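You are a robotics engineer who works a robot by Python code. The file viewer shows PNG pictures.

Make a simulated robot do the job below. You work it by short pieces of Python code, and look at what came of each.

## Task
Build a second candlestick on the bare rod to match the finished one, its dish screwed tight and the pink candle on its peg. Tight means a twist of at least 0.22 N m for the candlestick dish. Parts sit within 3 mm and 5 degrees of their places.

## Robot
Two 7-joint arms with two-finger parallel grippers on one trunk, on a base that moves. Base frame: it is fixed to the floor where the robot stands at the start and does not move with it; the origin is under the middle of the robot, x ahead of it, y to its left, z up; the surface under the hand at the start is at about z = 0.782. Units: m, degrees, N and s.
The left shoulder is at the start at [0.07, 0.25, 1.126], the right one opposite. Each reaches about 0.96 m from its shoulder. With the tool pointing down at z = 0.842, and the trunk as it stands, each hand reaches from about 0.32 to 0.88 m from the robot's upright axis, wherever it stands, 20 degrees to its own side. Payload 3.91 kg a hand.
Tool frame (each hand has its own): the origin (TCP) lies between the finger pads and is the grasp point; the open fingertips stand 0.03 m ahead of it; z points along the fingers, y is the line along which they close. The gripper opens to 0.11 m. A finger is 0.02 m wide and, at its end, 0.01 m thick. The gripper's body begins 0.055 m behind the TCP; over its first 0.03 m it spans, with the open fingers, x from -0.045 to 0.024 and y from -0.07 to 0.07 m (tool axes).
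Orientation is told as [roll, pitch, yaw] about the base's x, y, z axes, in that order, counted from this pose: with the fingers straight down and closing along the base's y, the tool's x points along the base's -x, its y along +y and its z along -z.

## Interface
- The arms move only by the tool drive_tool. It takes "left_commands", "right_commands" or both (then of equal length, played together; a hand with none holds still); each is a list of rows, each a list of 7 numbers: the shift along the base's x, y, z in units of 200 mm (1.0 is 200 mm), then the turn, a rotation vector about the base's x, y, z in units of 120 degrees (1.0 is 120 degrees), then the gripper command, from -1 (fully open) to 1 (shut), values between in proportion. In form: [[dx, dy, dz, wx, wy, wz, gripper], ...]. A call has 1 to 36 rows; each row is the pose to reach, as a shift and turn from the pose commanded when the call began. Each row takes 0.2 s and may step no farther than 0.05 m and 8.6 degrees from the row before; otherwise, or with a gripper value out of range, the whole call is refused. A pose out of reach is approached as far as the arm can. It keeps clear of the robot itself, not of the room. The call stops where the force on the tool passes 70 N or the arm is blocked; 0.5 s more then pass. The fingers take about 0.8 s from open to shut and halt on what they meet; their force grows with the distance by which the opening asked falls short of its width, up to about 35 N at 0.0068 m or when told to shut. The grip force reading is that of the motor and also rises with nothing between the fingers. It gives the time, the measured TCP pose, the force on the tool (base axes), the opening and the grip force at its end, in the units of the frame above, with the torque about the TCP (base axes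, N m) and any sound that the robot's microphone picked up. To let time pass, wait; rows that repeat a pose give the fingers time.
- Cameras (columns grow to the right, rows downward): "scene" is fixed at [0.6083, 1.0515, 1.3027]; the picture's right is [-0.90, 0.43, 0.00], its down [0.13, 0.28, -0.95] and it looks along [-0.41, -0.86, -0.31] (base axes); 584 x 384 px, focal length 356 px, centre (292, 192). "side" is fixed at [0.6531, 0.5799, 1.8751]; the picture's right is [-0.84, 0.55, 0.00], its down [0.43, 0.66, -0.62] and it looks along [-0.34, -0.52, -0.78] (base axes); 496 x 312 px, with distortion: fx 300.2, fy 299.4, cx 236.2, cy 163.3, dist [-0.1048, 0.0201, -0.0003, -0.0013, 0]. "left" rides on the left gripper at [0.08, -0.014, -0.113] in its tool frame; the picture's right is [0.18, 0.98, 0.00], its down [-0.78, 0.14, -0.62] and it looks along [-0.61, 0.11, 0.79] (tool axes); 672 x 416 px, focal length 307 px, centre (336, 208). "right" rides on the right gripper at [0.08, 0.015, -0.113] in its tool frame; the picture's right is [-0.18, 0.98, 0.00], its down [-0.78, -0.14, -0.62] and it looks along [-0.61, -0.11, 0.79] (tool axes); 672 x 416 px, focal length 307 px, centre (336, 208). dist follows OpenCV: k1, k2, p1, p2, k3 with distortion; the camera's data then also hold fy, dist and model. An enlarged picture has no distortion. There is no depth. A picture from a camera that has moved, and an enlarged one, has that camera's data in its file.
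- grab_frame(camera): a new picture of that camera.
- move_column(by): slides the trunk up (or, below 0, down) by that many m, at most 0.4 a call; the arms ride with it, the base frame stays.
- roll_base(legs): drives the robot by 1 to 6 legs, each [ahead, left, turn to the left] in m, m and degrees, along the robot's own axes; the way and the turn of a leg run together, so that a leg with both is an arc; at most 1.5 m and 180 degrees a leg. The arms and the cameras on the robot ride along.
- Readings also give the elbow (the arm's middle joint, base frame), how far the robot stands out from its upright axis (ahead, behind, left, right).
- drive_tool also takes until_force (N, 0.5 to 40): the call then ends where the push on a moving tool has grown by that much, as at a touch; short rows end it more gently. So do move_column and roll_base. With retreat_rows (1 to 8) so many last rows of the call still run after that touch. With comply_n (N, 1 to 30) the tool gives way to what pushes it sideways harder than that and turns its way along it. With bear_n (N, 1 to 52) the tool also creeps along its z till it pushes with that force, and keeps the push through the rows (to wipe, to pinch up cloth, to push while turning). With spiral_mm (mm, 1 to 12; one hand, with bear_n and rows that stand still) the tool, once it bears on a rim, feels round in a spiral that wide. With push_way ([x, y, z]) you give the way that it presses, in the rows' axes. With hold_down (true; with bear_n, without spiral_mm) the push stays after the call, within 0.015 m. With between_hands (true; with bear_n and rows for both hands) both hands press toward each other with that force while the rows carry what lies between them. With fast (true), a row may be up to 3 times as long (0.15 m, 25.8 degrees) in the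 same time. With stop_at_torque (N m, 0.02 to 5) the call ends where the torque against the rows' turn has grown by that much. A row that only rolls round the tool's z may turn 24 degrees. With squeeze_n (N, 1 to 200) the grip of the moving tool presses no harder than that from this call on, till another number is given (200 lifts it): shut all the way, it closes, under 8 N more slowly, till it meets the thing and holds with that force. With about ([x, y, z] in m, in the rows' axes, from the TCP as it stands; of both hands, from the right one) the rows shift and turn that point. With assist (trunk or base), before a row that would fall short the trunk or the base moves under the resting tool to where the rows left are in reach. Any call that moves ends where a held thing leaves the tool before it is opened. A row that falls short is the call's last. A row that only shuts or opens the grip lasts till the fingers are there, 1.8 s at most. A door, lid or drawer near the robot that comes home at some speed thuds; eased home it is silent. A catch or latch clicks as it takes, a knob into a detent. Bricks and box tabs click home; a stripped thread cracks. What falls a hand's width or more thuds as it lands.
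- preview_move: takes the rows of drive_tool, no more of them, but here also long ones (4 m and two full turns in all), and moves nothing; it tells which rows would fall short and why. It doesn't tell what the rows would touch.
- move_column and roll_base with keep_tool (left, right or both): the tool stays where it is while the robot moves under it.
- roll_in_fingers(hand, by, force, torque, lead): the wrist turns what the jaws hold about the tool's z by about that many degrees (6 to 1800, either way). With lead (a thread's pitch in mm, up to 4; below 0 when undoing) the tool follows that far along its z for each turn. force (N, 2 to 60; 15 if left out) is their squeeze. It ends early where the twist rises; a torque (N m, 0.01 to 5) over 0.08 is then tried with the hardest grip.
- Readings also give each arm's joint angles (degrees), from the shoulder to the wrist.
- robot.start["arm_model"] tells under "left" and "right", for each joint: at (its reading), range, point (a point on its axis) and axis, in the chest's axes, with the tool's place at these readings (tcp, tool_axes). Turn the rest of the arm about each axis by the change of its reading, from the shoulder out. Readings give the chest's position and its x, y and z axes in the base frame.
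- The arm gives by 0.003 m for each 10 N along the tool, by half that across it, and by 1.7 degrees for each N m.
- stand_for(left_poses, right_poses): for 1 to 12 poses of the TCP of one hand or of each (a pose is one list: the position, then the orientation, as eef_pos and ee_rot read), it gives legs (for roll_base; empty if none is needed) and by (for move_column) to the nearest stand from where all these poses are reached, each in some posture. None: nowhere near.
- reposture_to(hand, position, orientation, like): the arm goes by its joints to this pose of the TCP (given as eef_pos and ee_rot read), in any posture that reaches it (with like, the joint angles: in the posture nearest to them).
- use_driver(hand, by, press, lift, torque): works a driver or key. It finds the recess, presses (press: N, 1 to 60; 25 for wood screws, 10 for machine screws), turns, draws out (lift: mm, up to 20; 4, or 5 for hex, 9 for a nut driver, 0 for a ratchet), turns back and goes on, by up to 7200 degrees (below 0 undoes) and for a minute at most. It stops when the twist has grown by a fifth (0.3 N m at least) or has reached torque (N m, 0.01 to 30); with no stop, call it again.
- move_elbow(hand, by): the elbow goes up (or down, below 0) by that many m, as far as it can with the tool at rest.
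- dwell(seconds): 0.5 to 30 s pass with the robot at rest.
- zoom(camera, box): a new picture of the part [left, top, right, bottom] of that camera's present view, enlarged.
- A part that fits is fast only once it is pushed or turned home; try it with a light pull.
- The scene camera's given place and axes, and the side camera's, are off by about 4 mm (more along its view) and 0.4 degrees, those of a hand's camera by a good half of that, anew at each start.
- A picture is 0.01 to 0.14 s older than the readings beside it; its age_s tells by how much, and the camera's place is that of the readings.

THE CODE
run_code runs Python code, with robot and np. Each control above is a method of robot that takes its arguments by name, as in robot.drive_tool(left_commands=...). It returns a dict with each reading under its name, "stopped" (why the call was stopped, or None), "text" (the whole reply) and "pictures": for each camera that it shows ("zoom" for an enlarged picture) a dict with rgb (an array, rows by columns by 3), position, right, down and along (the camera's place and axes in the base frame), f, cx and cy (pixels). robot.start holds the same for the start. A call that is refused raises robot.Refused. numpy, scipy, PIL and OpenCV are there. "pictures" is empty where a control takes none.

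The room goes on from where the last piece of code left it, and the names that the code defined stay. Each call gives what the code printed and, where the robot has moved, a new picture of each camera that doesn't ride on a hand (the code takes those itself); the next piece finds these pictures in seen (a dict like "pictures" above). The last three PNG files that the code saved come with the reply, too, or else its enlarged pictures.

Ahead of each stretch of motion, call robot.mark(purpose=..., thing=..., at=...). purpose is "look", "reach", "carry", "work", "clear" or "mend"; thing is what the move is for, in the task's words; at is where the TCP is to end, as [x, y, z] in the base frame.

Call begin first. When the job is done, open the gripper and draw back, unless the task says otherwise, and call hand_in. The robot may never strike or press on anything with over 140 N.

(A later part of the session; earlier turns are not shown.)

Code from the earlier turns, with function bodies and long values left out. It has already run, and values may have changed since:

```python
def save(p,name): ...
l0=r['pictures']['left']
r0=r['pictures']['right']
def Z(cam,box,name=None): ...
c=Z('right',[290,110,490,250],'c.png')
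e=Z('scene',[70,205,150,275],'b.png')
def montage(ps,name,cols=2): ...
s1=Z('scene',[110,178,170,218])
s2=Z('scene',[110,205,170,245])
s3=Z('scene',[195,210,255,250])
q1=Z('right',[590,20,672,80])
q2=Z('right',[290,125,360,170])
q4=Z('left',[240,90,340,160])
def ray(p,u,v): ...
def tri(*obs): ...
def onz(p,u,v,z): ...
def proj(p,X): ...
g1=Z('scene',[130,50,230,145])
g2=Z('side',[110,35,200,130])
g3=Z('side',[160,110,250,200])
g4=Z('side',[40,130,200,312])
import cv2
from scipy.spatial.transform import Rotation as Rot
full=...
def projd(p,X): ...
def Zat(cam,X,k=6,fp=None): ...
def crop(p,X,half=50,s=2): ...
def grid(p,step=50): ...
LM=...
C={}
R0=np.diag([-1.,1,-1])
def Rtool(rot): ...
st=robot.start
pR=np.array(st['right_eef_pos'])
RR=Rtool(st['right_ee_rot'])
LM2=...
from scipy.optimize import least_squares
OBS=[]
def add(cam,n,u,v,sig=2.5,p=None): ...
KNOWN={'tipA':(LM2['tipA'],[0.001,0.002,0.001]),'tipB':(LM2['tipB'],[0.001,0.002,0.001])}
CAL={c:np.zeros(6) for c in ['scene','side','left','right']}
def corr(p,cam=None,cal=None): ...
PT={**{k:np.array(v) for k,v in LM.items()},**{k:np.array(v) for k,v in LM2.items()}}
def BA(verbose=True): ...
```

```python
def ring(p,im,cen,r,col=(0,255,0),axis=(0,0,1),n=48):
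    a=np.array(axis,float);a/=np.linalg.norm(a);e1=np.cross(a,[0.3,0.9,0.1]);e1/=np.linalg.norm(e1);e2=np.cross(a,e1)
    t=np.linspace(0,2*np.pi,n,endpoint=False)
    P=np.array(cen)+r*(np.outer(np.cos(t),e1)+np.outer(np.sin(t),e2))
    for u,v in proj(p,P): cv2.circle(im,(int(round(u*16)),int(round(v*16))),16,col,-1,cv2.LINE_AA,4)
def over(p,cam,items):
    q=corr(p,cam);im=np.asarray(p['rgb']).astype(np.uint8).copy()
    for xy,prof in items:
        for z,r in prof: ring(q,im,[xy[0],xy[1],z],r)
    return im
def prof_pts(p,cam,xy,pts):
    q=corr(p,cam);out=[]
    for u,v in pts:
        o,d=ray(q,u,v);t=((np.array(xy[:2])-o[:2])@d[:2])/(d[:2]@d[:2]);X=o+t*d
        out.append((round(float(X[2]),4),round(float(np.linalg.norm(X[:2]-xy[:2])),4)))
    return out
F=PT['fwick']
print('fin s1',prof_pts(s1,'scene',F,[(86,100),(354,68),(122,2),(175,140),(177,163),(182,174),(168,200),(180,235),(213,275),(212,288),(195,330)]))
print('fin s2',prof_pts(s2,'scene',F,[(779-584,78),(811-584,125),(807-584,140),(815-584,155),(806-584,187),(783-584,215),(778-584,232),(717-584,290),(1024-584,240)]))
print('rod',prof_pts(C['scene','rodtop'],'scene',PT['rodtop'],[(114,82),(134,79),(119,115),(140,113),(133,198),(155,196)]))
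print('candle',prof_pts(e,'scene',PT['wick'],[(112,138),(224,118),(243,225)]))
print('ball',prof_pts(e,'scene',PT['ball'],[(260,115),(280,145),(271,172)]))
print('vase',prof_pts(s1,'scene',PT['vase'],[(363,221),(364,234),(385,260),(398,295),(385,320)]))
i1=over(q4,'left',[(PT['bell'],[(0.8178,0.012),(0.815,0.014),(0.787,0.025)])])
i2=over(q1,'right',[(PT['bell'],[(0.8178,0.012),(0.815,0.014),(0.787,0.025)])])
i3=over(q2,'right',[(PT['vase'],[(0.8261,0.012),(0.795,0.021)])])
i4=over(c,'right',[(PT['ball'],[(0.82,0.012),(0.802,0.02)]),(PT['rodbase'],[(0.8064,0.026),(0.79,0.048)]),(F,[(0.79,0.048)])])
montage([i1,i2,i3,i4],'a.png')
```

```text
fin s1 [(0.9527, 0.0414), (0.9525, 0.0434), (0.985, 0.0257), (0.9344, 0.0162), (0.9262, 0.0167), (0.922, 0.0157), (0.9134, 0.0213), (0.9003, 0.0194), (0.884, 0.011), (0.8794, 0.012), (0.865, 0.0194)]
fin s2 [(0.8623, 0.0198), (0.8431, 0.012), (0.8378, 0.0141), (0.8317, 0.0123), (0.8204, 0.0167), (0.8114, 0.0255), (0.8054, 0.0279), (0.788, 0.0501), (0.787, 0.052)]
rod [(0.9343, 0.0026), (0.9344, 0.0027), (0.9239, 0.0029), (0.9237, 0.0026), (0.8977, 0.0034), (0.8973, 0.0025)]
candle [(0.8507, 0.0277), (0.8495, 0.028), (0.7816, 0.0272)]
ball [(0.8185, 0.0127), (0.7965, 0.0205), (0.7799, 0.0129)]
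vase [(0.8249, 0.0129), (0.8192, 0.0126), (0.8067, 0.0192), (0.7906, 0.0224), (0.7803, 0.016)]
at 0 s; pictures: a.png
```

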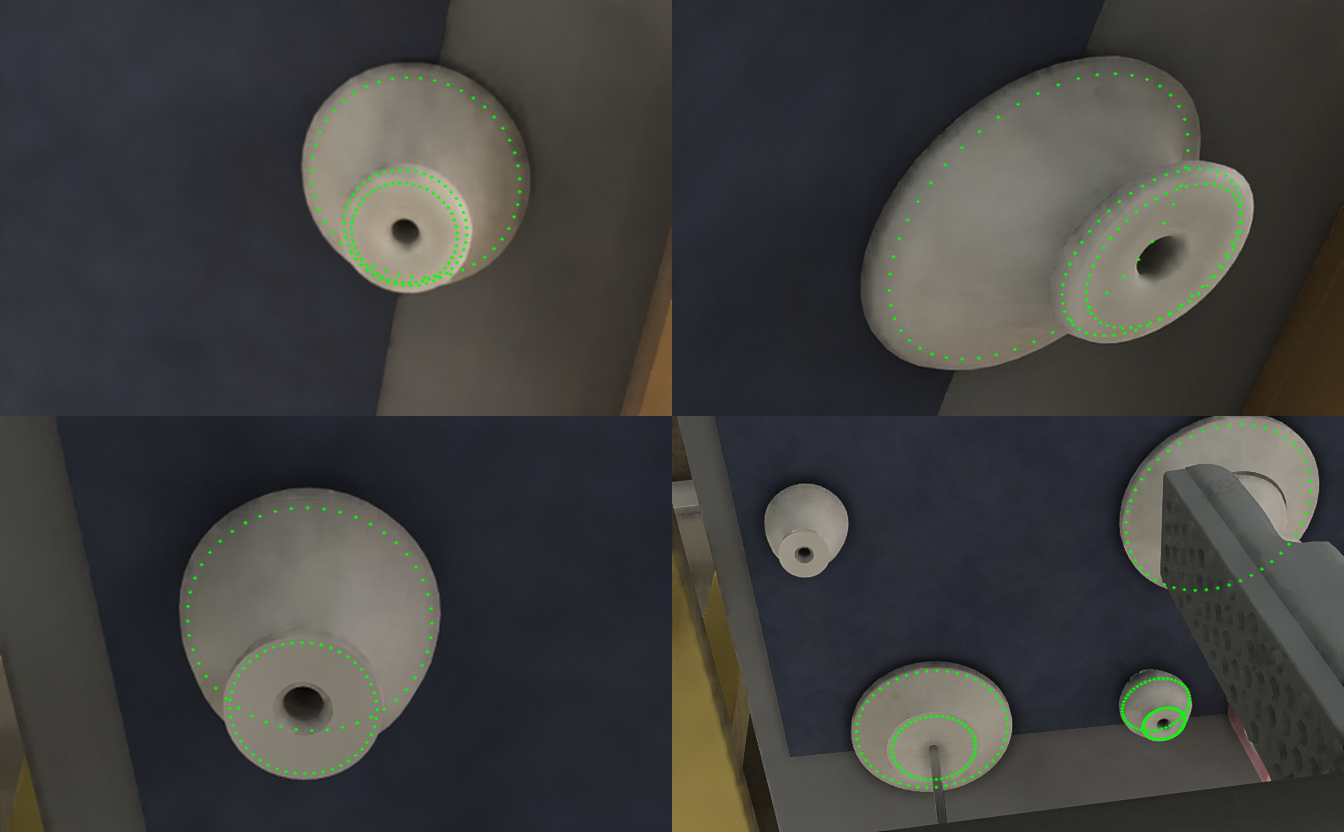

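```python
from scipy.interpolate import CubicSpline, PchipInterpolator
from scipy.spatial.transform import RotationSpline
S=dict(robot.start)
def pose(h): return np.array(S[h+'_eef_pos'],float),Rtool(S[h+'_ee_rot'])
def Rpt(phi,t):
    f,t=np.radians([phi,t]);z=np.array([np.cos(f)*np.sin(t),np.sin(f)*np.sin(t),-np.cos(t)]);x=np.array([np.cos(f)*np.cos(t),np.sin(f)*np.cos(t),np.sin(t)])
    return np.array([x,np.cross(z,x),z]).T
def eul(R): return Rot.from_matrix(R@R0.T).as_euler('xyz',degrees=True)
def gcmd(w): return float(np.clip(1-2*w/0.11,-1,1))
AM=robot.start['arm_model']
def fk(h,q):
    m=AM[h];R=np.eye(3);t=np.zeros(3);pts=[];axs=[]
    for i in range(7):
        p=np.array(m['point'][i]);a=np.array(m['axis'][i]);a=a/np.linalg.norm(a)
        pts.append(R@p+t);axs.append(R@a)
        Ri=Rot.from_rotvec(a*np.radians(q[i]-m['at'][i])).as_matrix();t=t+R@(p-Ri@p);R=R@Ri
    A=np.array(S['chest axes']).T;c0=np.array(S['chest position'])
    return c0+A@(R@np.array(m['tcp'])+t),A@R@np.array(m['tool_axes']),c0+np.array(pts)@A.T,np.array(axs)@A.T
def ik(h,q,p,R,it=12):
    q=np.array(q,float);rg=np.array(AM[h]['range'])
    for _ in range(it):
        x,Rx,pts,axs=fk(h,q);er=np.r_[p-x,0.3*Rot.from_matrix(R@Rx.T).as_rotvec()]
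        if np.linalg.norm(er)<2e-4:break
        J=np.r_[np.cross(axs,x-pts).T,0.3*axs.T]
        for _ in range(2):
            dq=np.degrees(J.T@np.linalg.solve(J@J.T+1e-5*np.eye(6),er));bad=(q+dq<rg[:,0])|(q+dq>rg[:,1])
            if not bad.any():break
            J[:,bad]*=0.02
        q=np.clip(q+dq,rg[:,0],rg[:,1])
    return q,np.linalg.norm(er)
def boxpts(x,y,z,n=(3,5,3)): return np.array([[a,b,c] for a in np.linspace(*x,n[0]) for b in np.linspace(*y,n[1]) for c in np.linspace(*z,n[2])])
def handpts(h,w):
    cy=0.015 if h=='right' else -0.014
    P={'fing':np.r_[boxpts((-.01,.01),(w/2,w/2+.012),(-.055,.03),(2,2,8)),boxpts((-.01,.01),(-w/2-.012,-w/2),(-.055,.03),(2,2,8))],
       'body':boxpts((-.025,.025),(-.07,.07),(-.11,-.055),(4,15,5)),'box':boxpts((-.047,-.025),(-.03,.03),(-.11,-.06),(2,7,4)),
       'flange':np.array([[.042*np.cos(a),.042*np.sin(a),z] for a in np.arange(0,6.28,.4) for z in(-.11,-.135,-.16)]),
       'cam':boxpts((.065,.115),(cy-.027,cy+.03),(-.15,-.098),(3,4,3))}
    return P
OB={'fin_foot':(F[:2],.051,.782,.805),'fin_stem':(F[:2],.026,.8,.94),'fin_dish':(F[:2],.043,.938,.958),'fin_candle':(F[:2],.028,.95,1.032),
 'rod':(PT['rodbase'][:2],.003,.8,.936),'foot':(PT['rodbase'][:2],.051,.782,.793),'foot2':(PT['rodbase'][:2],.035,.782,.805),'candle':(PT['wick'][:2],.028,.782,.862),'ball':(PT['ball'][:2],.021,.782,.82),'vase':(PT['vase'][:2],.023,.782,.826),
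 'double':(PT['double'][:2],.023,.782,.82),'bell':(PT['bell'][:2],.028,.782,.818),'dish':(np.array([.335,-.07]),.043,.782,.835),'tree':(np.array([.597,.135]),.02,.8,1.145),'branches':(np.array([.597,.135]),.065,.9,1.09),
 'bird':(np.array([.765,-.02]),.04,.782,.845)}
BX={'pegs':([.33,.09,.78],[.57,.16,.93]),'rack':([.3,.08,.78],[.64,.18,.82]),'letters':([.56,-.9,.78],[.68,-.46,.93]),'letters2':([.28,-1.1,.78],[.45,-.55,.95]),'ytable':([.2,-1.4,.7],[.9,-.45,.805]),'wall':([.9,-2,0],[1.2,2,2])}
def dists(P,rad=0,skip=()):
    o={}
    for n,(xy,r,z0,z1) in OB.items():
        if n in skip:continue
        a=np.linalg.norm(P[:,:2]-xy,axis=1)-r;b=np.maximum(z0-P[:,2],P[:,2]-z1)
        o[n]=(np.hypot(np.maximum(a,0),np.maximum(b,0))+np.minimum(np.maximum(a,b),0)).min()-rad
    for n,(lo,hi) in BX.items():
        if n in skip:continue
        d=np.maximum(np.array(lo)-P,P-np.array(hi));o[n]=(np.linalg.norm(np.maximum(d,0),axis=1)+np.minimum(d.max(1),0)).min()-rad
    if 'table' not in skip:o['table']=P[:,2].min()-.782-rad
    return o
def check(h,path,skip=(),q=None,held=None,lim=0.045):
    q=np.array(S[h+'_joint angles']) if q is None else q;worst={};em=0
    for i,(p,R,g) in enumerate(path):
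        q,er=ik(h,q,p,R);em=max(em,er);_,_,pts,_=fk(h,q)
        parts={k:(p+v@R.T,0) for k,v in handpts(h,max((1-g)*.055,0.03)).items()}
        parts['wrist']=(pts[5][None],.058);parts['fore']=(np.linspace(pts[4],pts[5],8),.05);parts['elbow']=(np.linspace(pts[3],pts[4],3),.07)
        if held is not None: parts['held']=(np.array([p+R@held[0]]),held[1])
        for k,(P,r) in parts.items():
            for n,d in dists(P,r,skip).items():
                if d<worst.get((k,n),(9,))[0]:worst[k,n]=(d,i)
    print(h,'rows',len(path),'q_end',q.round(0),'elbow',pts[3].round(2),'ikerr',round(em,4),'| near:',[(k,n,round(d*1000),i) for (k,n),(d,i) in sorted(worst.items(),key=lambda t:t[1][0]) if d<lim])
    return q
GR={'left':-1.,'right':-1.}
def mkpath(h,wps,n=None,vmax=0.04,wmax=7.5,start=None,knots=None):
    # wps: list of (p,R,grip); a smooth path through them
    W=[start or (*pose(h),GR[h])]+[(np.array(p,float),R,g) for p,R,g in wps]
    rs=Rot.from_matrix([w[1] for w in W]);P=np.array([w[0] for w in W])
    L=np.maximum(np.maximum(np.linalg.norm(np.diff(P,axis=0),axis=1)/vmax,np.degrees((rs[1:]*rs[:-1].inv()).magnitude())/wmax),0.5)
    k=np.r_[0,np.cumsum(L)]/L.sum() if knots is None else np.array(knots)
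    fp=PchipInterpolator(k,P);fg=PchipInterpolator(k,[w[2] for w in W])
    Q=rs.as_quat()
    for i in range(1,len(Q)):
        if Q[i]@Q[i-1]<0:Q[i]*=-1
    fq=PchipInterpolator(k,Q)
    def ease(t,a=0.25):
        v=1/(1-a);return np.where(t<a,v*t*t/(2*a),np.where(t>1-a,1-v*(1-t)**2/(2*a),v*(t-a/2)))
    m=n or max(3,int(L.sum()))
    while True:
        s=ease(np.linspace(0,1,m+1));p=fp(s);r=Rot.from_quat(fq(s))
        if n or (np.linalg.norm(np.diff(p,axis=0),axis=1).max()<=vmax and np.degrees((r[1:]*r[:-1].inv()).magnitude()).max()<=wmax):break
        m+=1
    return [(p[i],r[i].as_matrix(),float(np.clip(fg(s[i]),-1,1))) for i in range(1,m+1)]
def rows(h,path):
    p0,R_=pose(h)
    return [[*((p-p0)/0.2).tolist(),*(Rot.from_matrix(R@R_.T).as_rotvec(degrees=True)/120).tolist(),g] for p,R,g in path]
def upd(r,hs=('right',)):
    S.update({k:v for k,v in r.items() if k!='pictures'})
    print('t',r.get('time'),'stopped:',r['stopped'],{k:v for k,v in r.items() if k not in robot.start})
    for h in hs: print(h,*[f"{k}={np.array(r[h+'_'+k]).tolist()}" for k in ['eef_pos','ee_rot','force','wrist_torque','grip_width','grasp_force','joint angles','elbow']])
    return r
def go(left=None,right=None,**kw):
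    a={};hs=[]
    for h,p in(('left',left),('right',right)):
        if p: a[h+'_commands']=rows(h,p);hs.append(h)
    r=robot.drive_tool(**a,**kw)
    for h,p in(('left',left),('right',right)):
        if p: GR[h]=p[-1][2]
    return upd(r,hs)
def prev(left=None,right=None):
    a={h+'_commands':rows(h,p) for h,p in(('left',left),('right',right)) if p}
    print('preview:',robot.preview_move(**a)['text'])
# table's back edge and wall
for u,v in [(757-584,465-384),(820-584,690-384)]: print('back edge',onz(corr(g4,'side'),u,v,.782))
print('rack',[onz(corr(l0,'left'),u,v,.815) for u,v in[(330,205),(381,0),(385,215),(470,0)]])
print('dish',onz(corr(s3,'scene'),275,536-384,0.815))
def overhand(p,cam,h):
    q=corr(p,cam);im=np.asarray(p['rgb']).astype(np.uint8).copy();pp,R=pose(h)
    for k,v in handpts(h,S[h+'_grip_width']).items():
        for u,w in proj(q,pp+v@R.T): cv2.circle(im,(int(u),int(w)),1,(255,0,0),-1)
    return im
montage([overhand(g1,'scene','right'),overhand(g2,'side','right'),overhand(g1,'scene','left'),overhand(g3,'side','left')],'a.png')
Rb=Rpt(35,33);dB=0.022
cB=np.array([*PT['bell'][:2],0.8145]);pB=cB-Rb[:,2]*dB
pr=mkpath('right',[([0.46,-0.16,1.03],Rpt(95,15),-0.6),(pB+[-0.01,-0.007,0.07],Rb,gcmd(0.065))])
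pl=mkpath('left',[([0.38,0.21,1.11],pose('left')[1],-1)],n=14);pl+= [pl[-1]]*(len(pr)-14)
q=check('right',pr);check('left',pl);prev(pl,pr)
check('right',mkpath('right',[(pB,Rb,gcmd(.065))],start=pr[-1]),q=q,skip=['bell'])
```

```text
back edge [ 0.8586 -0.4872  0.782 ]
back edge [0.8941 0.1683 0.782 ]
rack [array([0.6377, 0.0885, 0.815 ]), array([0.3561, 0.0964, 0.815 ]), array([0.6421, 0.1819, 0.815 ]), array([0.3392, 0.19  , 0.815 ])]
dish [ 0.3487 -0.05    0.815 ]
right rows 29 q_end [  80.   27.  -90.  123. -129.   76.   64.] elbow [ 0.43 -0.41  1.06] ikerr 0.0002 | near: [('fing', 'pegs', 24, 28), ('body', 'pegs', 39, 28)]
left rows 29 q_end [  90.   49.  -56.  131.  113. -115.   87.] elbow [0.35 0.54 1.14] ikerr 0.0002 | near: []
preview: every row is in reach
right rows 3 q_end [  74.   26.  -95.  118. -137.   71.   64.] elbow [ 0.42 -0.41  1.02] ikerr 0.0 | near: [('fing', 'rack', 7, 2), ('body', 'pegs', 16, 2), ('fing', 'pegs', 17, 2), ('fing', 'table', 20, 2), ('cam', 'branches', 36, 2)]
at 0 s; pictures: scene, side, a.png
```

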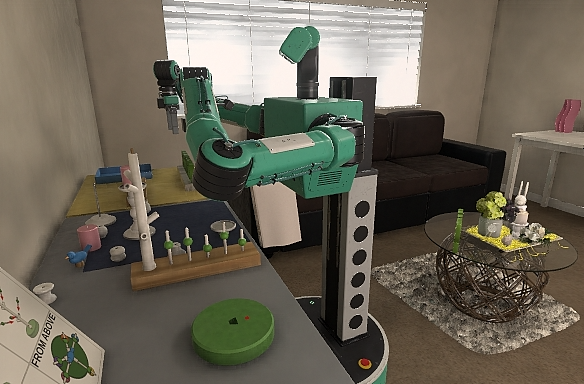

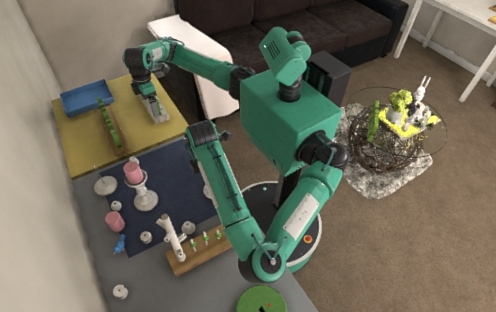

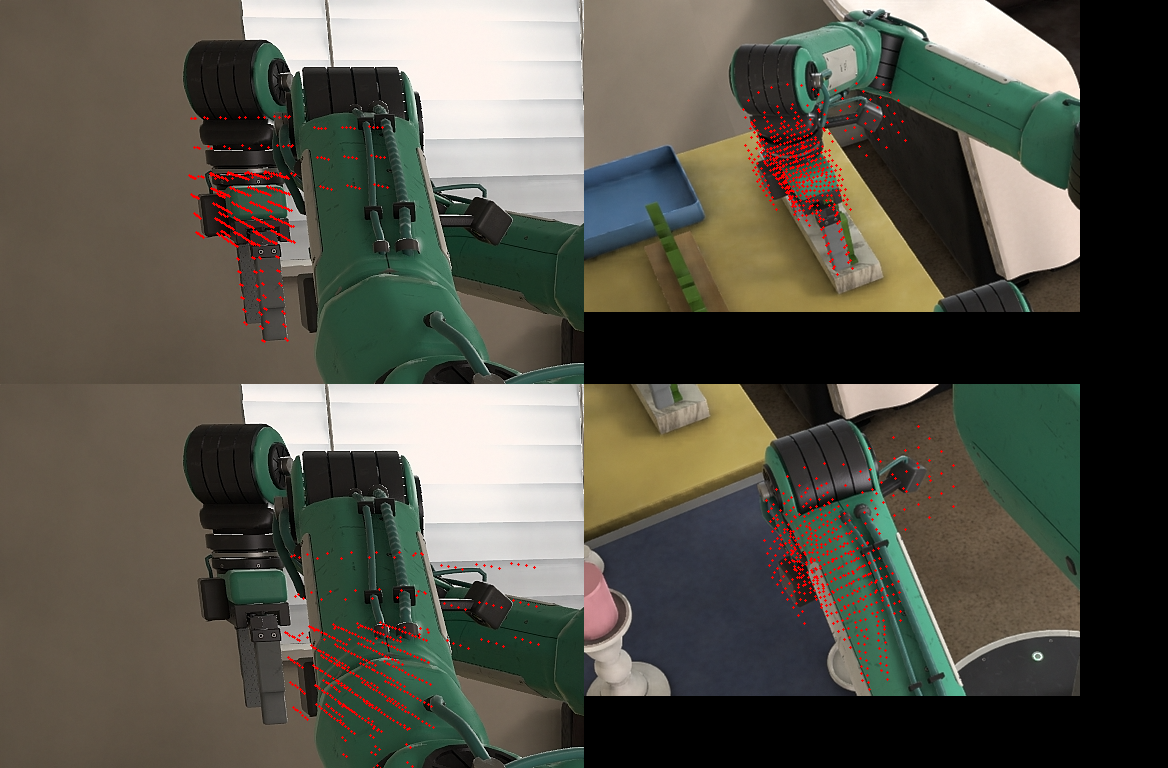

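```python
BX['wall']=([.865,-2,0],[1.2,2,2]);BX['rack']=([.3,.089,.78],[.645,.19,.818]);BX['pegs']=([.33,.12,.78],[.57,.16,.93]);OB['dish']=(np.array([.349,-.05]),.043,.782,.835)
_hp=handpts
def handpts(h,w):
    P=_hp(h,w);cy=0.015 if h=='right' else -0.014
    P['cam']=np.r_[boxpts((.068,.106),(cy-.018,cy+.02),(-.146,-.101),(3,4,3)),boxpts((.03,.07),(cy-.015,cy+.01),(-.14,-.112),(4,3,2))];return P
Rb=Rpt(45,30);pB=cB-Rb[:,2]*dB
pr=mkpath('right',[([0.46,-0.16,1.03],Rpt(98,15),-0.5),(pB+[-0.004,-0.004,0.06],Rb,gcmd(0.06))])
pl=mkpath('left',[([0.39,0.20,1.10],pose('left')[1],-1)],n=12);pl+= [pl[-1]]*(len(pr)-12)
q=check('right',pr);check('left',pl)
robot.mark(purpose='reach',thing='bell-shaped bead',at=pB.tolist())
go(pl,pr)
def G(cam):
    p=robot.grab_frame(camera=cam)['pictures'][cam];p['cam']=cam;return p
h1=G('right');hz1=Zat('right',PT['bell'],3,h1)
montage([h1,over(hz1,'right',[(PT['bell'],[(0.8178,0.0035),(0.8145,0.0155),(0.785,0.028)])])],'a.png')
```

```text
right rows 26 q_end [  80.   28.  -90.  119. -122.   71.   50.] elbow [ 0.43 -0.42  1.06] ikerr 0.0002 | near: [('cam', 'branches', 44, 25), ('fing', 'bell', 45, 25)]
left rows 26 q_end [  88.   47.  -56.  130.  110. -115.   87.] elbow [0.36 0.53 1.13] ikerr 0.0001 | near: []
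t 6.4 stopped: None {"left joints allow a turn about the tool's z of": [260.0, -90.0], "right joints allow a turn about the tool's z of": [170.0, -280.0]}
left eef_pos=[0.388, 0.2017, 1.0996] ee_rot=[0.0, 0.0, -0.1] force=[0.5, 0.5, -0.3] wrist_torque=[0.02, 0.02, 0.0] grip_width=0.1102 grasp_force=0.1 joint angles=[102.8, 51.6, -72.8, 130.8, 114.4, -104.8, 83.5] elbow=[0.3221, 0.5501, 1.1904]
right eef_pos=[0.5021, 0.0184, 0.8945] ee_rot=[0.1, 29.6, -134.7] force=[-0.3, -0.4, 1.2] wrist_torque=[-0.05, -0.04, 0.01] grip_width=0.0619 grasp_force=0.1 joint angles=[84.3, 27.7, -94.4, 120.3, -121.6, 67.4, 53.2] elbow=[0.4328, -0.4169, 1.0885]
at 6 s; pictures: scene, side, a.png
```

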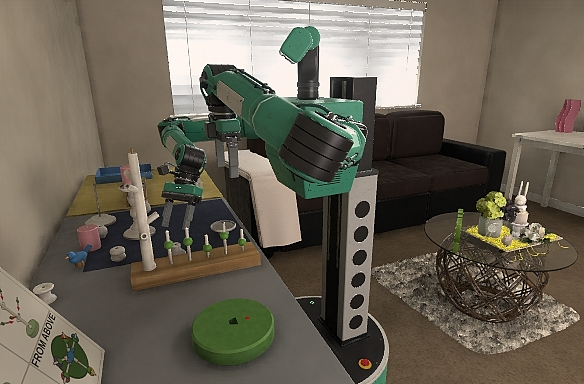

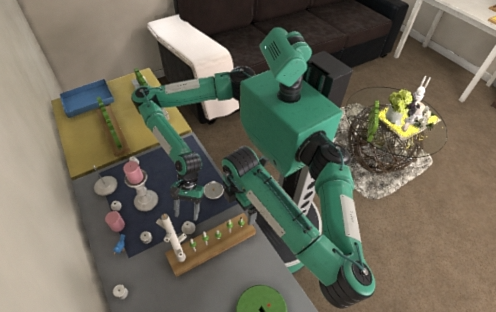

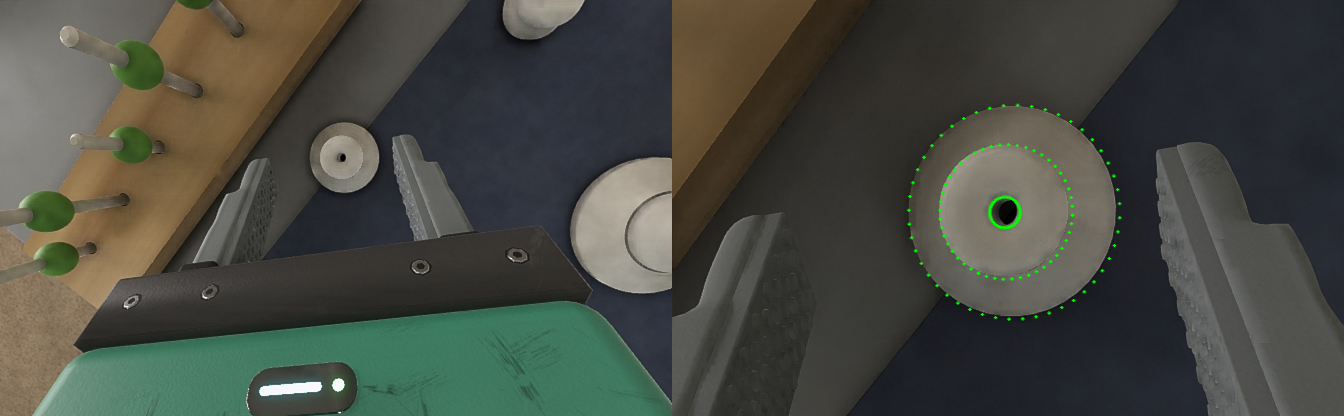

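```python
add('right','bell',1004-672,212,2.5,hz1)
dz1=Zat('side',[.349,-.05,.815],6);dz2=Zat('scene',[.349,-.05,.815],6)
cB=np.array([*onz(corr(hz1),1004-672,212,0.8178)[:2],0.8148]);pB=cB-Rb[:,2]*dB;print(cB,pB)
pr=mkpath('right',[(pB,Rb,gcmd(.06))],n=5)
pr+=[pr[-1],(pB,Rb,1.)]
go(right=pr,squeeze_n=20)
h2=G('right');hz2=Zat('right',PT['bell'],3,h2);sz=Zat('scene',cB,6)
bp=[(PT['bell'],[(0.8178,0.0035),(0.8145,0.0155),(0.785,0.0275)])]
montage([over(hz2,'right',bp),over(sz,'scene',bp),grid(dz1),grid(dz2)],'a.png')
```

```text
[0.5154 0.0289 0.8148] [0.50762183 0.02112183 0.83385256]
t 10.5 stopped: None {'left_mean force': [0.03, -0.01, 0.0], 'right_mean force': [-0.01, -0.05, 0.14], "right joints allow a turn about the tool's z of": [170.0, -280.0]}
right eef_pos=[0.5092, 0.0213, 0.8333] ee_rot=[-0.5, 30.0, -135.5] force=[0.1, -0.7, 0.0] wrist_torque=[-0.01, 0.0, 0.02] grip_width=0.0 grasp_force=6.7 joint angles=[78.6, 27.1, -97.9, 116.8, -129.0, 63.3, 53.8] elbow=[0.4292, -0.4139, 1.0514]
at 11 s; pictures: scene, side, a.png
```

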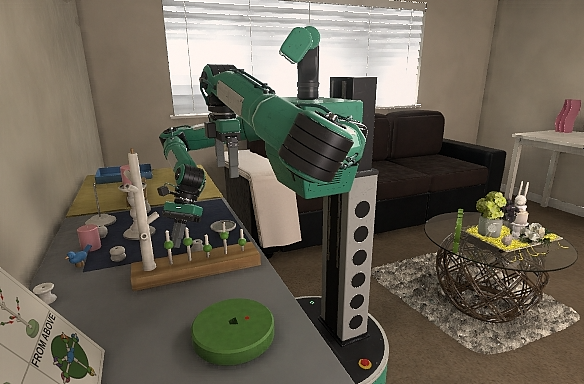

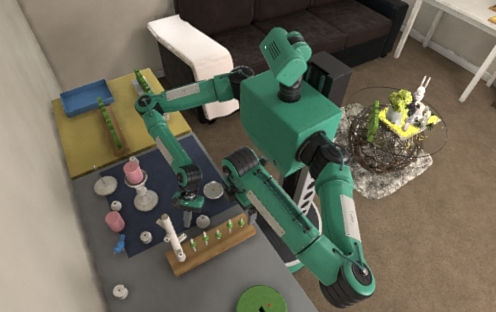

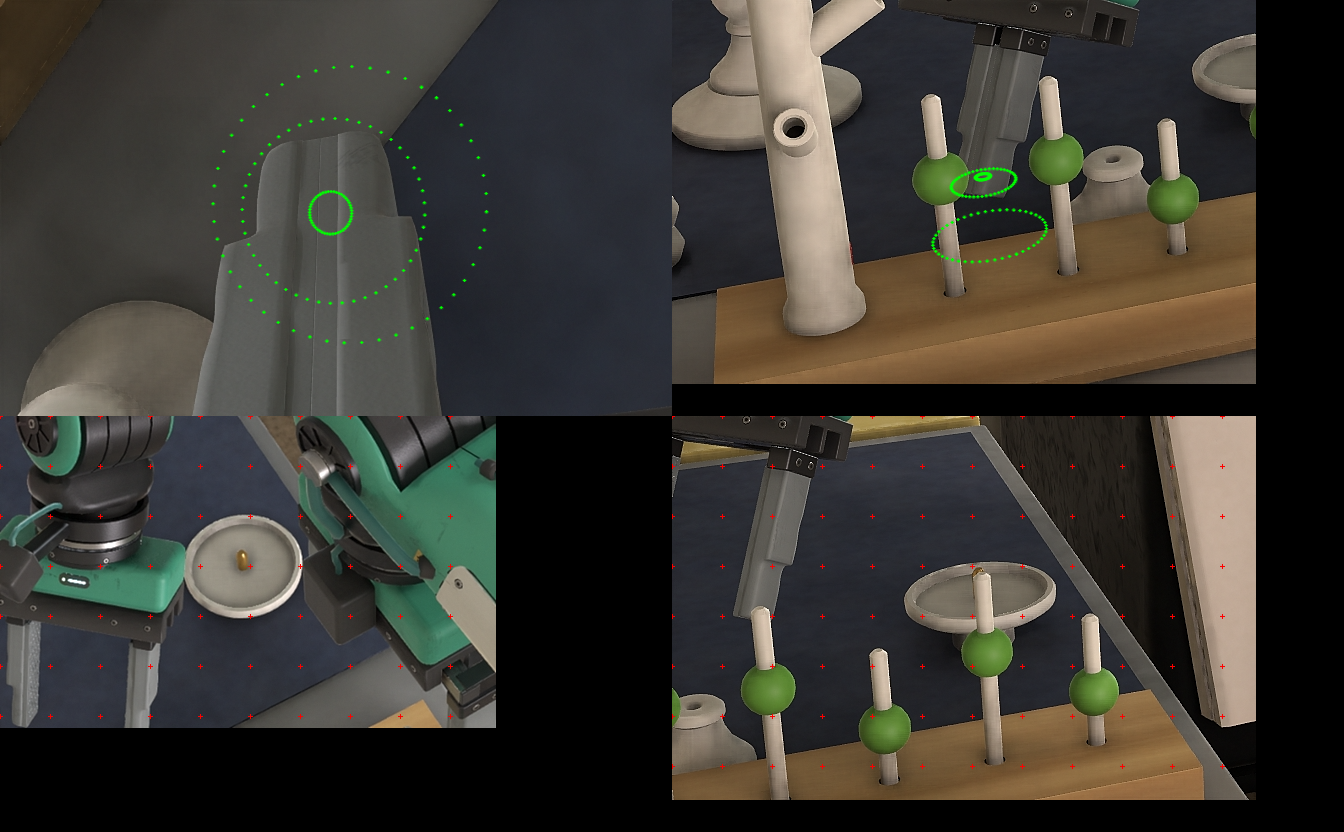

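```python
sd=Zat('side',[.46,.03,.81],6)
X=onz(corr(sz),1114-672,159,0.8178);print(X)
hz=Zat('right',X,2,h2)
lf=G('left');lz=Zat('left',X,6,lf)
bp=[(X,[(0.8178,0.0035),(0.8145,0.0155),(0.785,0.0275)])]
montage([over(h2,'right',bp),over(sd,'side',bp),over(lz,'left',bp),Zat('scene',[X[0],X[1],.805],16)],'a.png')
```

```text
[0.4521 0.0384 0.8178]
at 11 s; pictures: a.png
```

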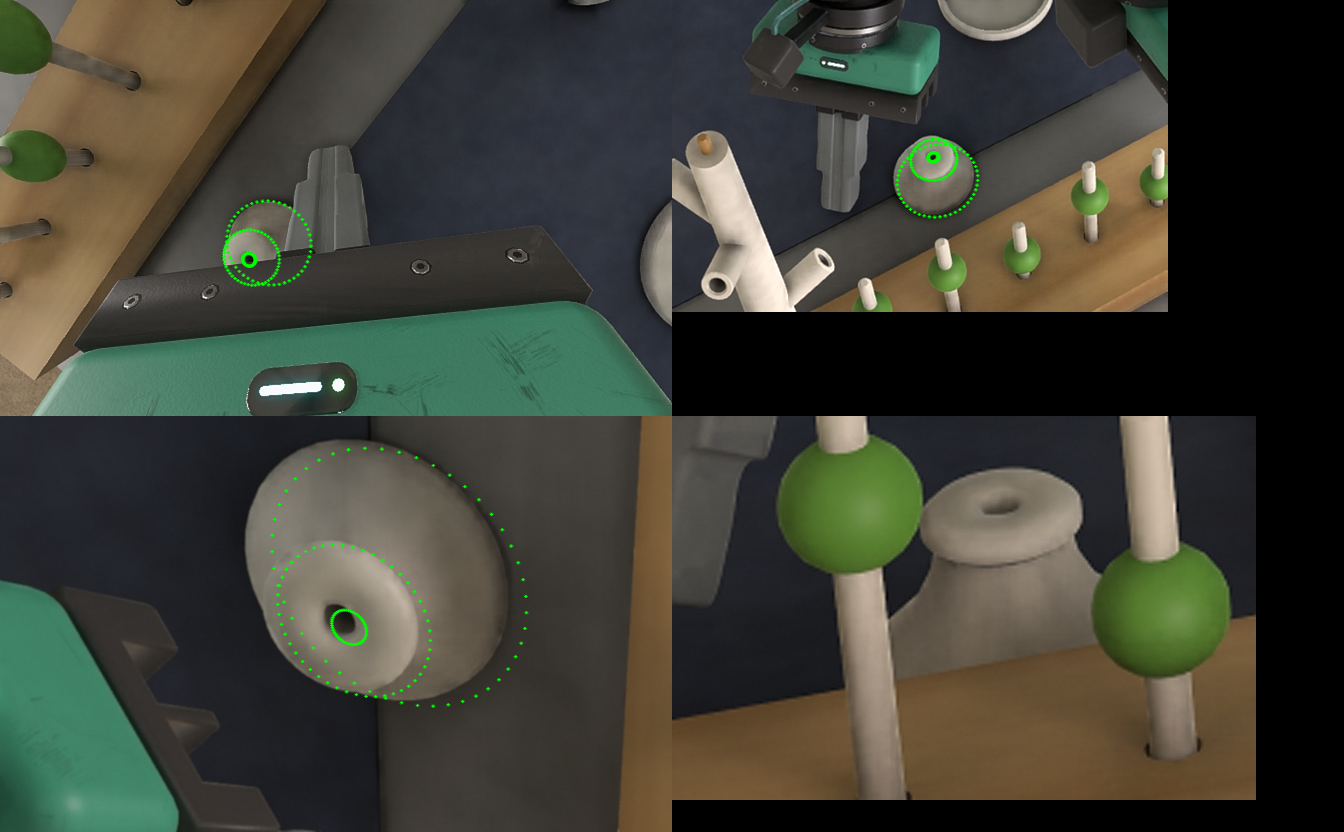

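```python
PT['bell2']=X.copy();PT['peg']=np.array([.349,-.05,.83]);PT['dishc']=np.array([.349,-.05,.815])
add('scene','bell2',1114-672,159,1.5,sz);add('side','bell2',932-672,156.5,1.5,sd);add('left','bell2',344,623-416,3,lz);add('right','bell2',250,260,1.5,h2)
add('side','peg',241,552-416,1.5,dz1);add('scene','peg',272,495-384,2.5,s3)
add('side','dishc',243.5,565.5-416,1.5,dz1);add('scene','dishc',275,535-384,2.5,s3)
BA()
def cfit(p,pts,z):
    P=np.array([(lambda o,d:o+d*(z-o[2])/d[2])(*ray(corr(p),u,v)) for u,v in pts])[:,:2]
    s=least_squares(lambda x:np.linalg.norm(P-x[:2],axis=1)-x[2],[*P.mean(0),.02],loss='soft_l1',f_scale=2e-4,x_scale=1e-3,gtol=1e-14);return s.x.round(4)
print('base',cfit(lz,[(245,122),(275,52),(350,23),(440,56),(497,126),(508,186),(480,258),(415,283)],0.786))
print('collar',cfit(lz,[(266,180),(322,126),(385,152),(419,216),(398,264),(360,275),(300,248)],0.8145))
```

```text
scene [-0.1  1.7 -2.1] [-0.29 -0.36  0.22]
side [ 1.2 -0.6 -0.5] [0.12 0.11 0.01]
left [-1.3  0.2 -1.5] [ 0.01 -0.06 -0.08]
right [ 0.9 -0.3  1.1] [0.17 0.04 0.14]
bell [0.5155 0.0289 0.8179] [0.6 0.7 1.3]
double [ 0.6748 -0.0166  0.8203] [0.8 0.8 1.4]
ball [ 0.726  -0.2169  0.82  ] [0.9 0.7 1.5]
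vase [ 0.5753 -0.4018  0.8261] [1.  1.  2.2]
spool [0.8362 0.1273 0.8185] [1.1 1.2 1.6]
dot [0.4288 0.4431 0.8142] [1.1 1.7 1.5]
rodtop [ 0.7317 -0.3515  0.9355] [1.  2.3 1.8]
rodbase [ 0.7324 -0.3535  0.8064] [1.  1.  1.7]
wick [ 0.7532 -0.1379  0.8519] [1.  1.8 1.8]
fwick [ 0.6088 -0.1843  1.0217] [1.  1.2 1.5]
tipA [ 0.44   -0.2952  1.0979] [0.8 1.7 0.8]
tipB [ 0.4398 -0.4154  1.0976] [0.9 2.  0.9]
bell2 [0.452  0.0374 0.8172] [0.8 0.9 1.4]
peg [ 0.3464 -0.0596  0.8267] [1.1 2.2 1.9]
dishc [ 0.3467 -0.0575  0.8122] [1.2 2.2 1.9]
cost 4.640557399281911 []
base [0.451  0.0347 0.0277]
collar [0.4518 0.0363 0.0152]
at 11 s; pictures: none, as the robot has not moved
```

```python
def tiltR(a):
    a=np.array(a,float);a/=np.linalg.norm(a);v=np.cross([0,0,1],a);s=np.linalg.norm(v)
    return Rot.from_rotvec(v/max(s,1e-9)*np.arctan2(s,a[2])).as_matrix()
Rb=tiltR([0.0005,0.0016,0.0285])@Rpt(52,30)
cB=np.array([0.4519,0.0371,0.8145]);pB=cB-Rb[:,2]*dB
OB['bell']=(cB[:2],.018,.782,.818)
p0,R_=pose('right')
pr=mkpath('right',[(p0+[-.012,.002,.028],R_,gcmd(.012)),(pB+[0.004,0,.03],Rb,gcmd(.058)),(pB,Rb,gcmd(.058))],n=10)
check('right',pr)
robot.mark(purpose='mend',thing='bell-shaped bead',at=pB.tolist())
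go(right=pr);print(pB,eul(Rb))
h3=G('right');hz3=Zat('right',cB,3,h3);sz=Zat('scene',cB,12)
bp=[(cB,[(0.8175,0.0035),(0.8145,0.0153),(0.785,0.0275)])]
montage([over(hz3,'right',bp),sz],'a.png')
```

```text
right rows 10 q_end [  80.   25. -100.  123. -127.   67.   53.] elbow [ 0.43 -0.4   1.05] ikerr 0.0002 | near: [('fing', 'bell', 11, 7), ('fing', 'rack', 17, 8), ('fing', 'table', 20, 9), ('box', 'dish', 32, 9), ('cam', 'branches', 38, 0)]
t 12.9 stopped: None {"right joints allow a turn about the tool's z of": [170.0, -290.0]}
right eef_pos=[0.4428, 0.0303, 0.8357] ee_rot=[1.7, 26.8, -127.0] force=[0.2, 0.1, -0.2] wrist_torque=[-0.01, 0.0, -0.02] grip_width=0.0582 grasp_force=0.0 joint angles=[78.9, 24.9, -99.6, 123.8, -129.0, 68.0, 53.6] elbow=[0.4335, -0.3987, 1.0522]
[0.4454667  0.0295166  0.83412409] [   1.32956487   26.84338675 -127.36692185]
at 13 s; pictures: scene, side, a.png
```

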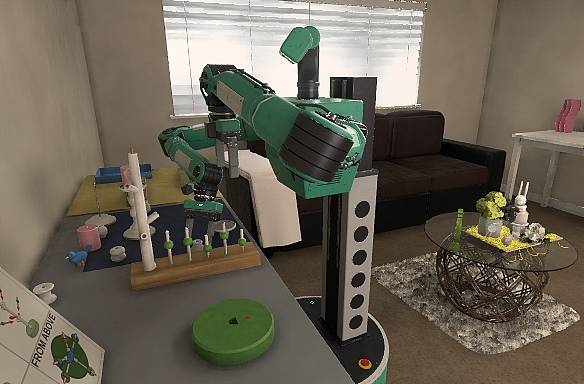

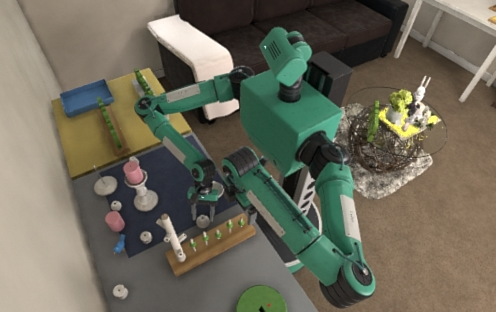

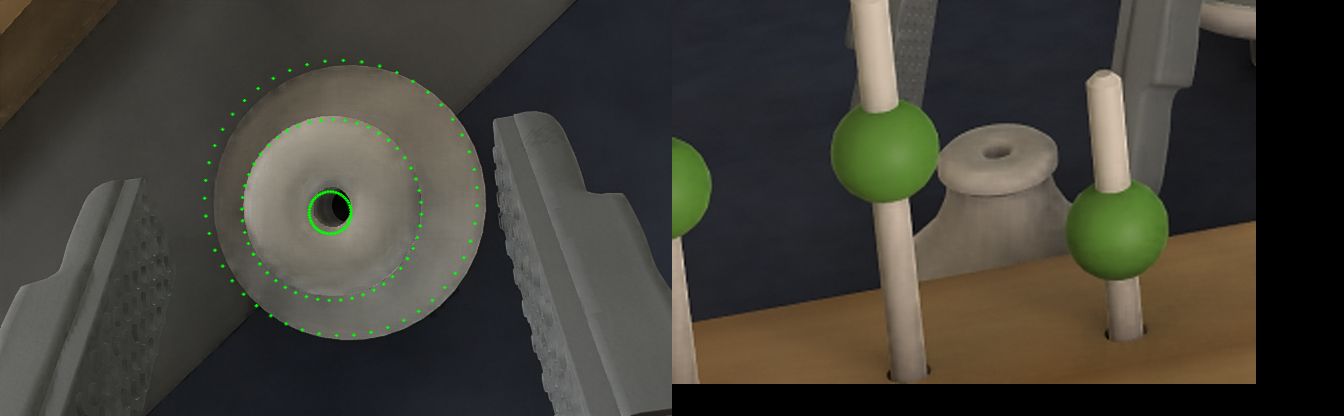

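```python
r=robot.grab_frame(camera='right');print(r['text']);print({k:v for k,v in r['pictures']['right'].items() if k!='rgb'})
def camR(p):
    A=np.array([p['right'],p['down'],p['along']]).T;U,_,V=np.linalg.svd(A);return U@V
CT={}
for h,p in(('left',l0),('right',r0)):
    R=Rtool(robot.start[h+'_ee_rot']);CT[h]=(R.T@(p['position']-np.array(robot.start[h+'_eef_pos'])),R.T@camR(p));print(CT[h][0].round(4),CT[h][1].round(4).tolist())
def tcp_from(p,h):
    R=camR(p)@CT[h][1].T;return p['position']-R@CT[h][0],R
for p in(h1,h2,h3,hz3,r['pictures']['right']):
    x,R=tcp_from(p,'right');print(x.round(4),eul(R).round(2))
cc=cfit(hz3,[(244,205),(332,116),(421,203),(333,296)],0.8145);print(cc,cfit(hz3,[(214,203),(350,65),(486,200),(350,340)],0.786))
print('collar in tool',R.T@(np.array([*cc[:2],.8145])-x))
```

```text
taken
{'position': array([0.4653, 0.0379, 0.9727]), 'right': array([ 0.6821, -0.7292, -0.0548]), 'down': array([-0.7089, -0.6777,  0.1952]), 'along': array([-0.1794, -0.0943, -0.9793]), 'f': 307.1, 'cx': 336.0, 'cy': 208.0, 'age_s': 0.046}
[ 0.0814 -0.013  -0.1117] [[0.1793, -0.7758, -0.6049], [0.9838, 0.1421, 0.1093], [0.0012, -0.6147, 0.7888]]
[ 0.0812  0.0139 -0.113 ] [[-0.1772, -0.7737, -0.6083], [0.9842, -0.1386, -0.1104], [0.0011, -0.6182, 0.786]]
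[0.5017 0.0156 0.8942] [   0.16   29.84 -134.79]
[0.5084 0.0196 0.833 ] [  -0.31   30.1  -135.57]
[0.4444 0.0276 0.8348] [   1.75   27.02 -127.05]
[0.4444 0.0276 0.8348] [   1.75   27.02 -127.05]
[0.4444 0.0276 0.8348] [   1.75   27.02 -127.05]
[0.4525 0.0373 0.0151] [0.4526 0.035  0.0273]
collar in tool [ 0.00201632 -0.00013954  0.02384667]
at 13 s; pictures: none, as the robot has not moved
```

```python
def orth(A): U,_,V=np.linalg.svd(A);return U@V
CT={'right':(np.array([.0803,.0145,-.113]),orth(np.array([[-.1774,.9841,0],[-.776,-.1397,-.6152],[-.6053,-.1093,.7884]]).T)),
    'left':(np.array([.0803,-.0145,-.113]),orth(np.array([[.1774,.9841,0],[-.776,.1397,-.6152],[-.6053,.1093,.7884]]).T))}
_pc={}
def pose(h):
    if _pc.get(h,(None,))[0]!=S['time']: _pc[h]=(S['time'],tcp_from(G(h),h))
    p,R=_pc[h][1];return p.copy(),R.copy()
def hold(h,g,n=1): p,R=pose(h);return [(p,R,g)]*n
x,R=pose('right');print('collar in tool',R.T@(np.array([*cc[:2],.8145])-x))
go(right=hold('right',1.),squeeze_n=7)
h4=G('right');hz4=Zat('right',cB,3,h4);sz=Zat('scene',cB,12)
montage([grid(hz4),sz],'a.png')
```

```text
collar in tool [0.00163098 0.00067869 0.02415538]
t 15.3 stopped: None {'left_mean force': [0.1, 0.06, -0.09], 'right_mean force': [-0.05, 0.0, -0.01], "right joints allow a turn about the tool's z of": [170.0, -290.0]}
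right eef_pos=[0.4427, 0.0303, 0.8357] ee_rot=[1.2, 27.2, -127.1] force=[0.5, 0.3, 0.1] wrist_torque=[0.02, 0.01, 0.02] grip_width=0.0296 grasp_force=5.7 joint angles=[78.7, 25.1, -99.4, 123.9, -129.2, 67.7, 53.6] elbow=[0.4344, -0.402, 1.0512]
at 15 s; pictures: scene, side, a.png
```

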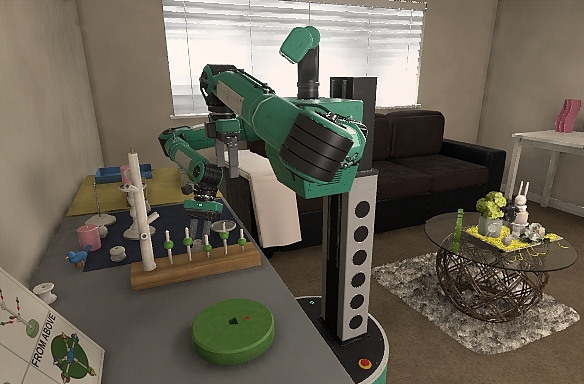

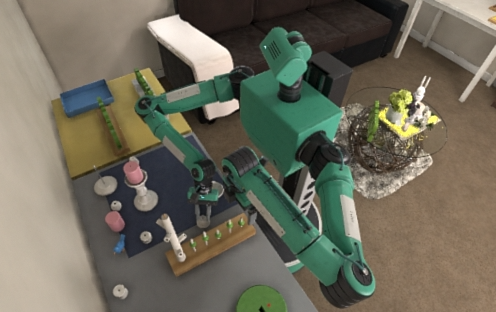

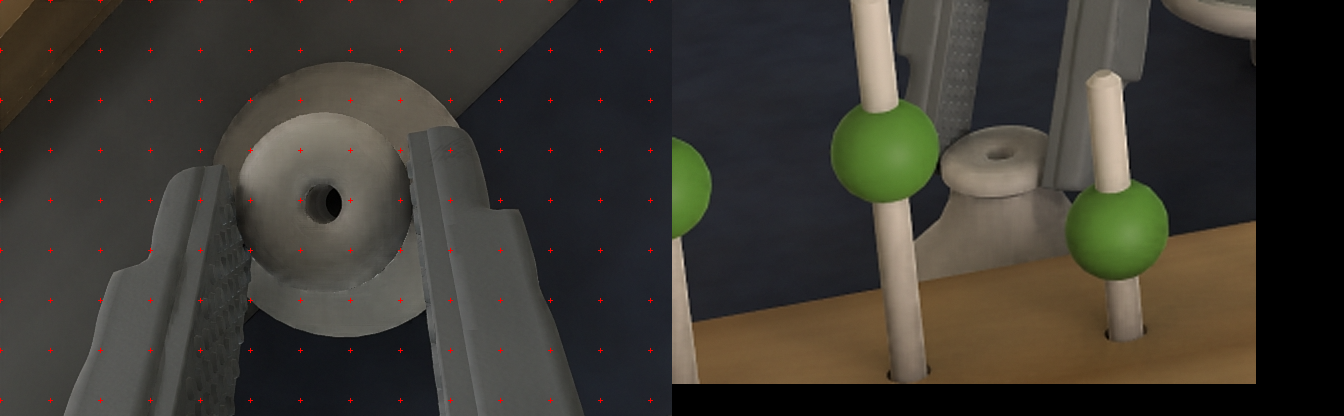

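```python
from scipy.ndimage import map_coordinates, gaussian_filter
def edgefit(p,cen,r,axis=(0,0,1),w=0.0015,im=None,ang=None,fixr=False,n=120,sign=0,thr=0.8):
    q=corr(p);g=gaussian_filter(np.asarray(p['rgb']).astype(float),(1,1,0))
    a=np.array(axis,float);a/=np.linalg.norm(a);e1=q['right']-a*(a@q['right']);e1/=np.linalg.norm(e1);e2=np.cross(a,e1)
    cen=np.array(cen,float);t=np.linspace(0,2*np.pi,n,endpoint=False) if ang is None else np.radians(ang)
    U=np.outer(np.cos(t),e1)+np.outer(np.sin(t),e2)
    for ww in (w,w*.6,min(w*.4,0.0006)):
        s=np.linspace(-ww,ww,41);E=[]
        for u in U:
            uv=proj(q,cen+np.outer(r+s,u))
            if uv.min()<2 or uv[:,0].max()>g.shape[1]-3 or uv[:,1].max()>g.shape[0]-3:continue
            I=np.array([map_coordinates(g[:,:,k],[uv[:,1],uv[:,0]],order=1) for k in range(3)]);ds=np.linalg.norm(uv[1]-uv[0])
            D=gaussian_filter(np.gradient(I,axis=1),(0,0.5/ds),mode='nearest')/ds
            d=np.linalg.norm(D,axis=0) if not sign else np.maximum(sign*D.sum(0),0)/1.7;k=d.argmax()
            if d[k]>thr and 0<k<40:E.append(cen+(r+s[k])*u)
        E=np.array(E);P=np.c_[(E-cen)@e1,(E-cen)@e2]*1000
        o=least_squares(lambda x:np.linalg.norm(P-x[:2],axis=1)-(r*1000 if fixr else x[2]),[0,0,r*1000],loss='cauchy',f_scale=ww*200)
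        cen=cen+(o.x[0]*e1+o.x[1]*e2)/1000;r=r if fixr else o.x[2]/1000
    if im is not None:
        for (u,v),f_ in zip(proj(q,E),o.fun): cv2.circle(im,(int(round(u)),int(round(v))),1,(0,255,0) if abs(f_)<.25 else (255,0,0),-1)
    return cen,r,int((abs(o.fun)<.25).sum())
def IM(p): return np.asarray(p['rgb']).astype(np.uint8).copy()
ROD=np.array([.7322,-.353,.9355])
Rr=Rpt(30,30);cT=np.array([0.0018,0,0.0243])
def at(c,R,cT): return np.array(c)-R@cT
p0,R_=pose('right');c0=p0+R_@cT
fw=np.array([np.cos(np.radians(30)),np.sin(np.radians(30)),0])
pre=ROD-0.038*fw+[0,0,0.0325+0.014]
pr=mkpath('right',[(at(c0+[0,-.008,.05],R_,cT),R_,1),(at([.475,-.18,.975],Rpt(42,30),cT),Rpt(42,30),1),(at([.575,-.345,.995],Rpt(35,30),cT),Rpt(35,30),1),(at(pre,Rr,cT),Rr,1)],vmax=0.035)
check('right',pr,skip=['bell'],held=(cT+[-.01,0,.017],.03));prev(right=pr)
robot.mark(purpose='carry',thing='bell-shaped bead onto the bare rod',at=at([ROD[0],ROD[1],.8385],Rr,cT).tolist())
go(right=pr)
h5=G('right');p0,R_=pose('right');c0=p0+R_@cT;hz5=Zat('right',c0+0.012*fw,3,h5);hr5=Zat('right',ROD,6,h5);sz=Zat('scene',ROD+[-.01,0,.01],8)
print(c0,eul(R_),eul(Rr))
montage([h5,grid(hz5),grid(hr5),grid(sz)],'a.png')
```

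```text
right rows 28 q_end [ 92.  62. -87.  91. -89.  66.  -0.] elbow [ 0.28 -0.59  1.13] ikerr 0.0001 | near: [('held', 'table', -15, 0), ('held', 'rod', 14, 27), ('held', 'rack', 22, 0), ('fing', 'table', 24, 0), ('fing', 'rack', 27, 0), ('box', 'dish', 35, 0)]
preview: every row is in reach
t 21.8 stopped: None {"right joints allow a turn about the tool's z of": [170.0, -170.0]}
right eef_pos=[0.6874, -0.3792, 1.0013] ee_rot=[0.5, 29.8, -150.1] force=[-0.8, 0.2, 0.2] wrist_torque=[-0.04, -0.02, 0.04] grip_width=0.0296 grasp_force=5.1 joint angles=[92.3, 62.3, -86.8, 92.9, -89.6, 65.2, 1.0] elbow=[0.2725, -0.5968, 1.1384]
[ 0.69837624 -0.37180976  0.9813753 ] [   0.32006017   29.88133865 -150.06941278] [   0.   30. -150.]
at 22 s; pictures: scene, side, a.png
```

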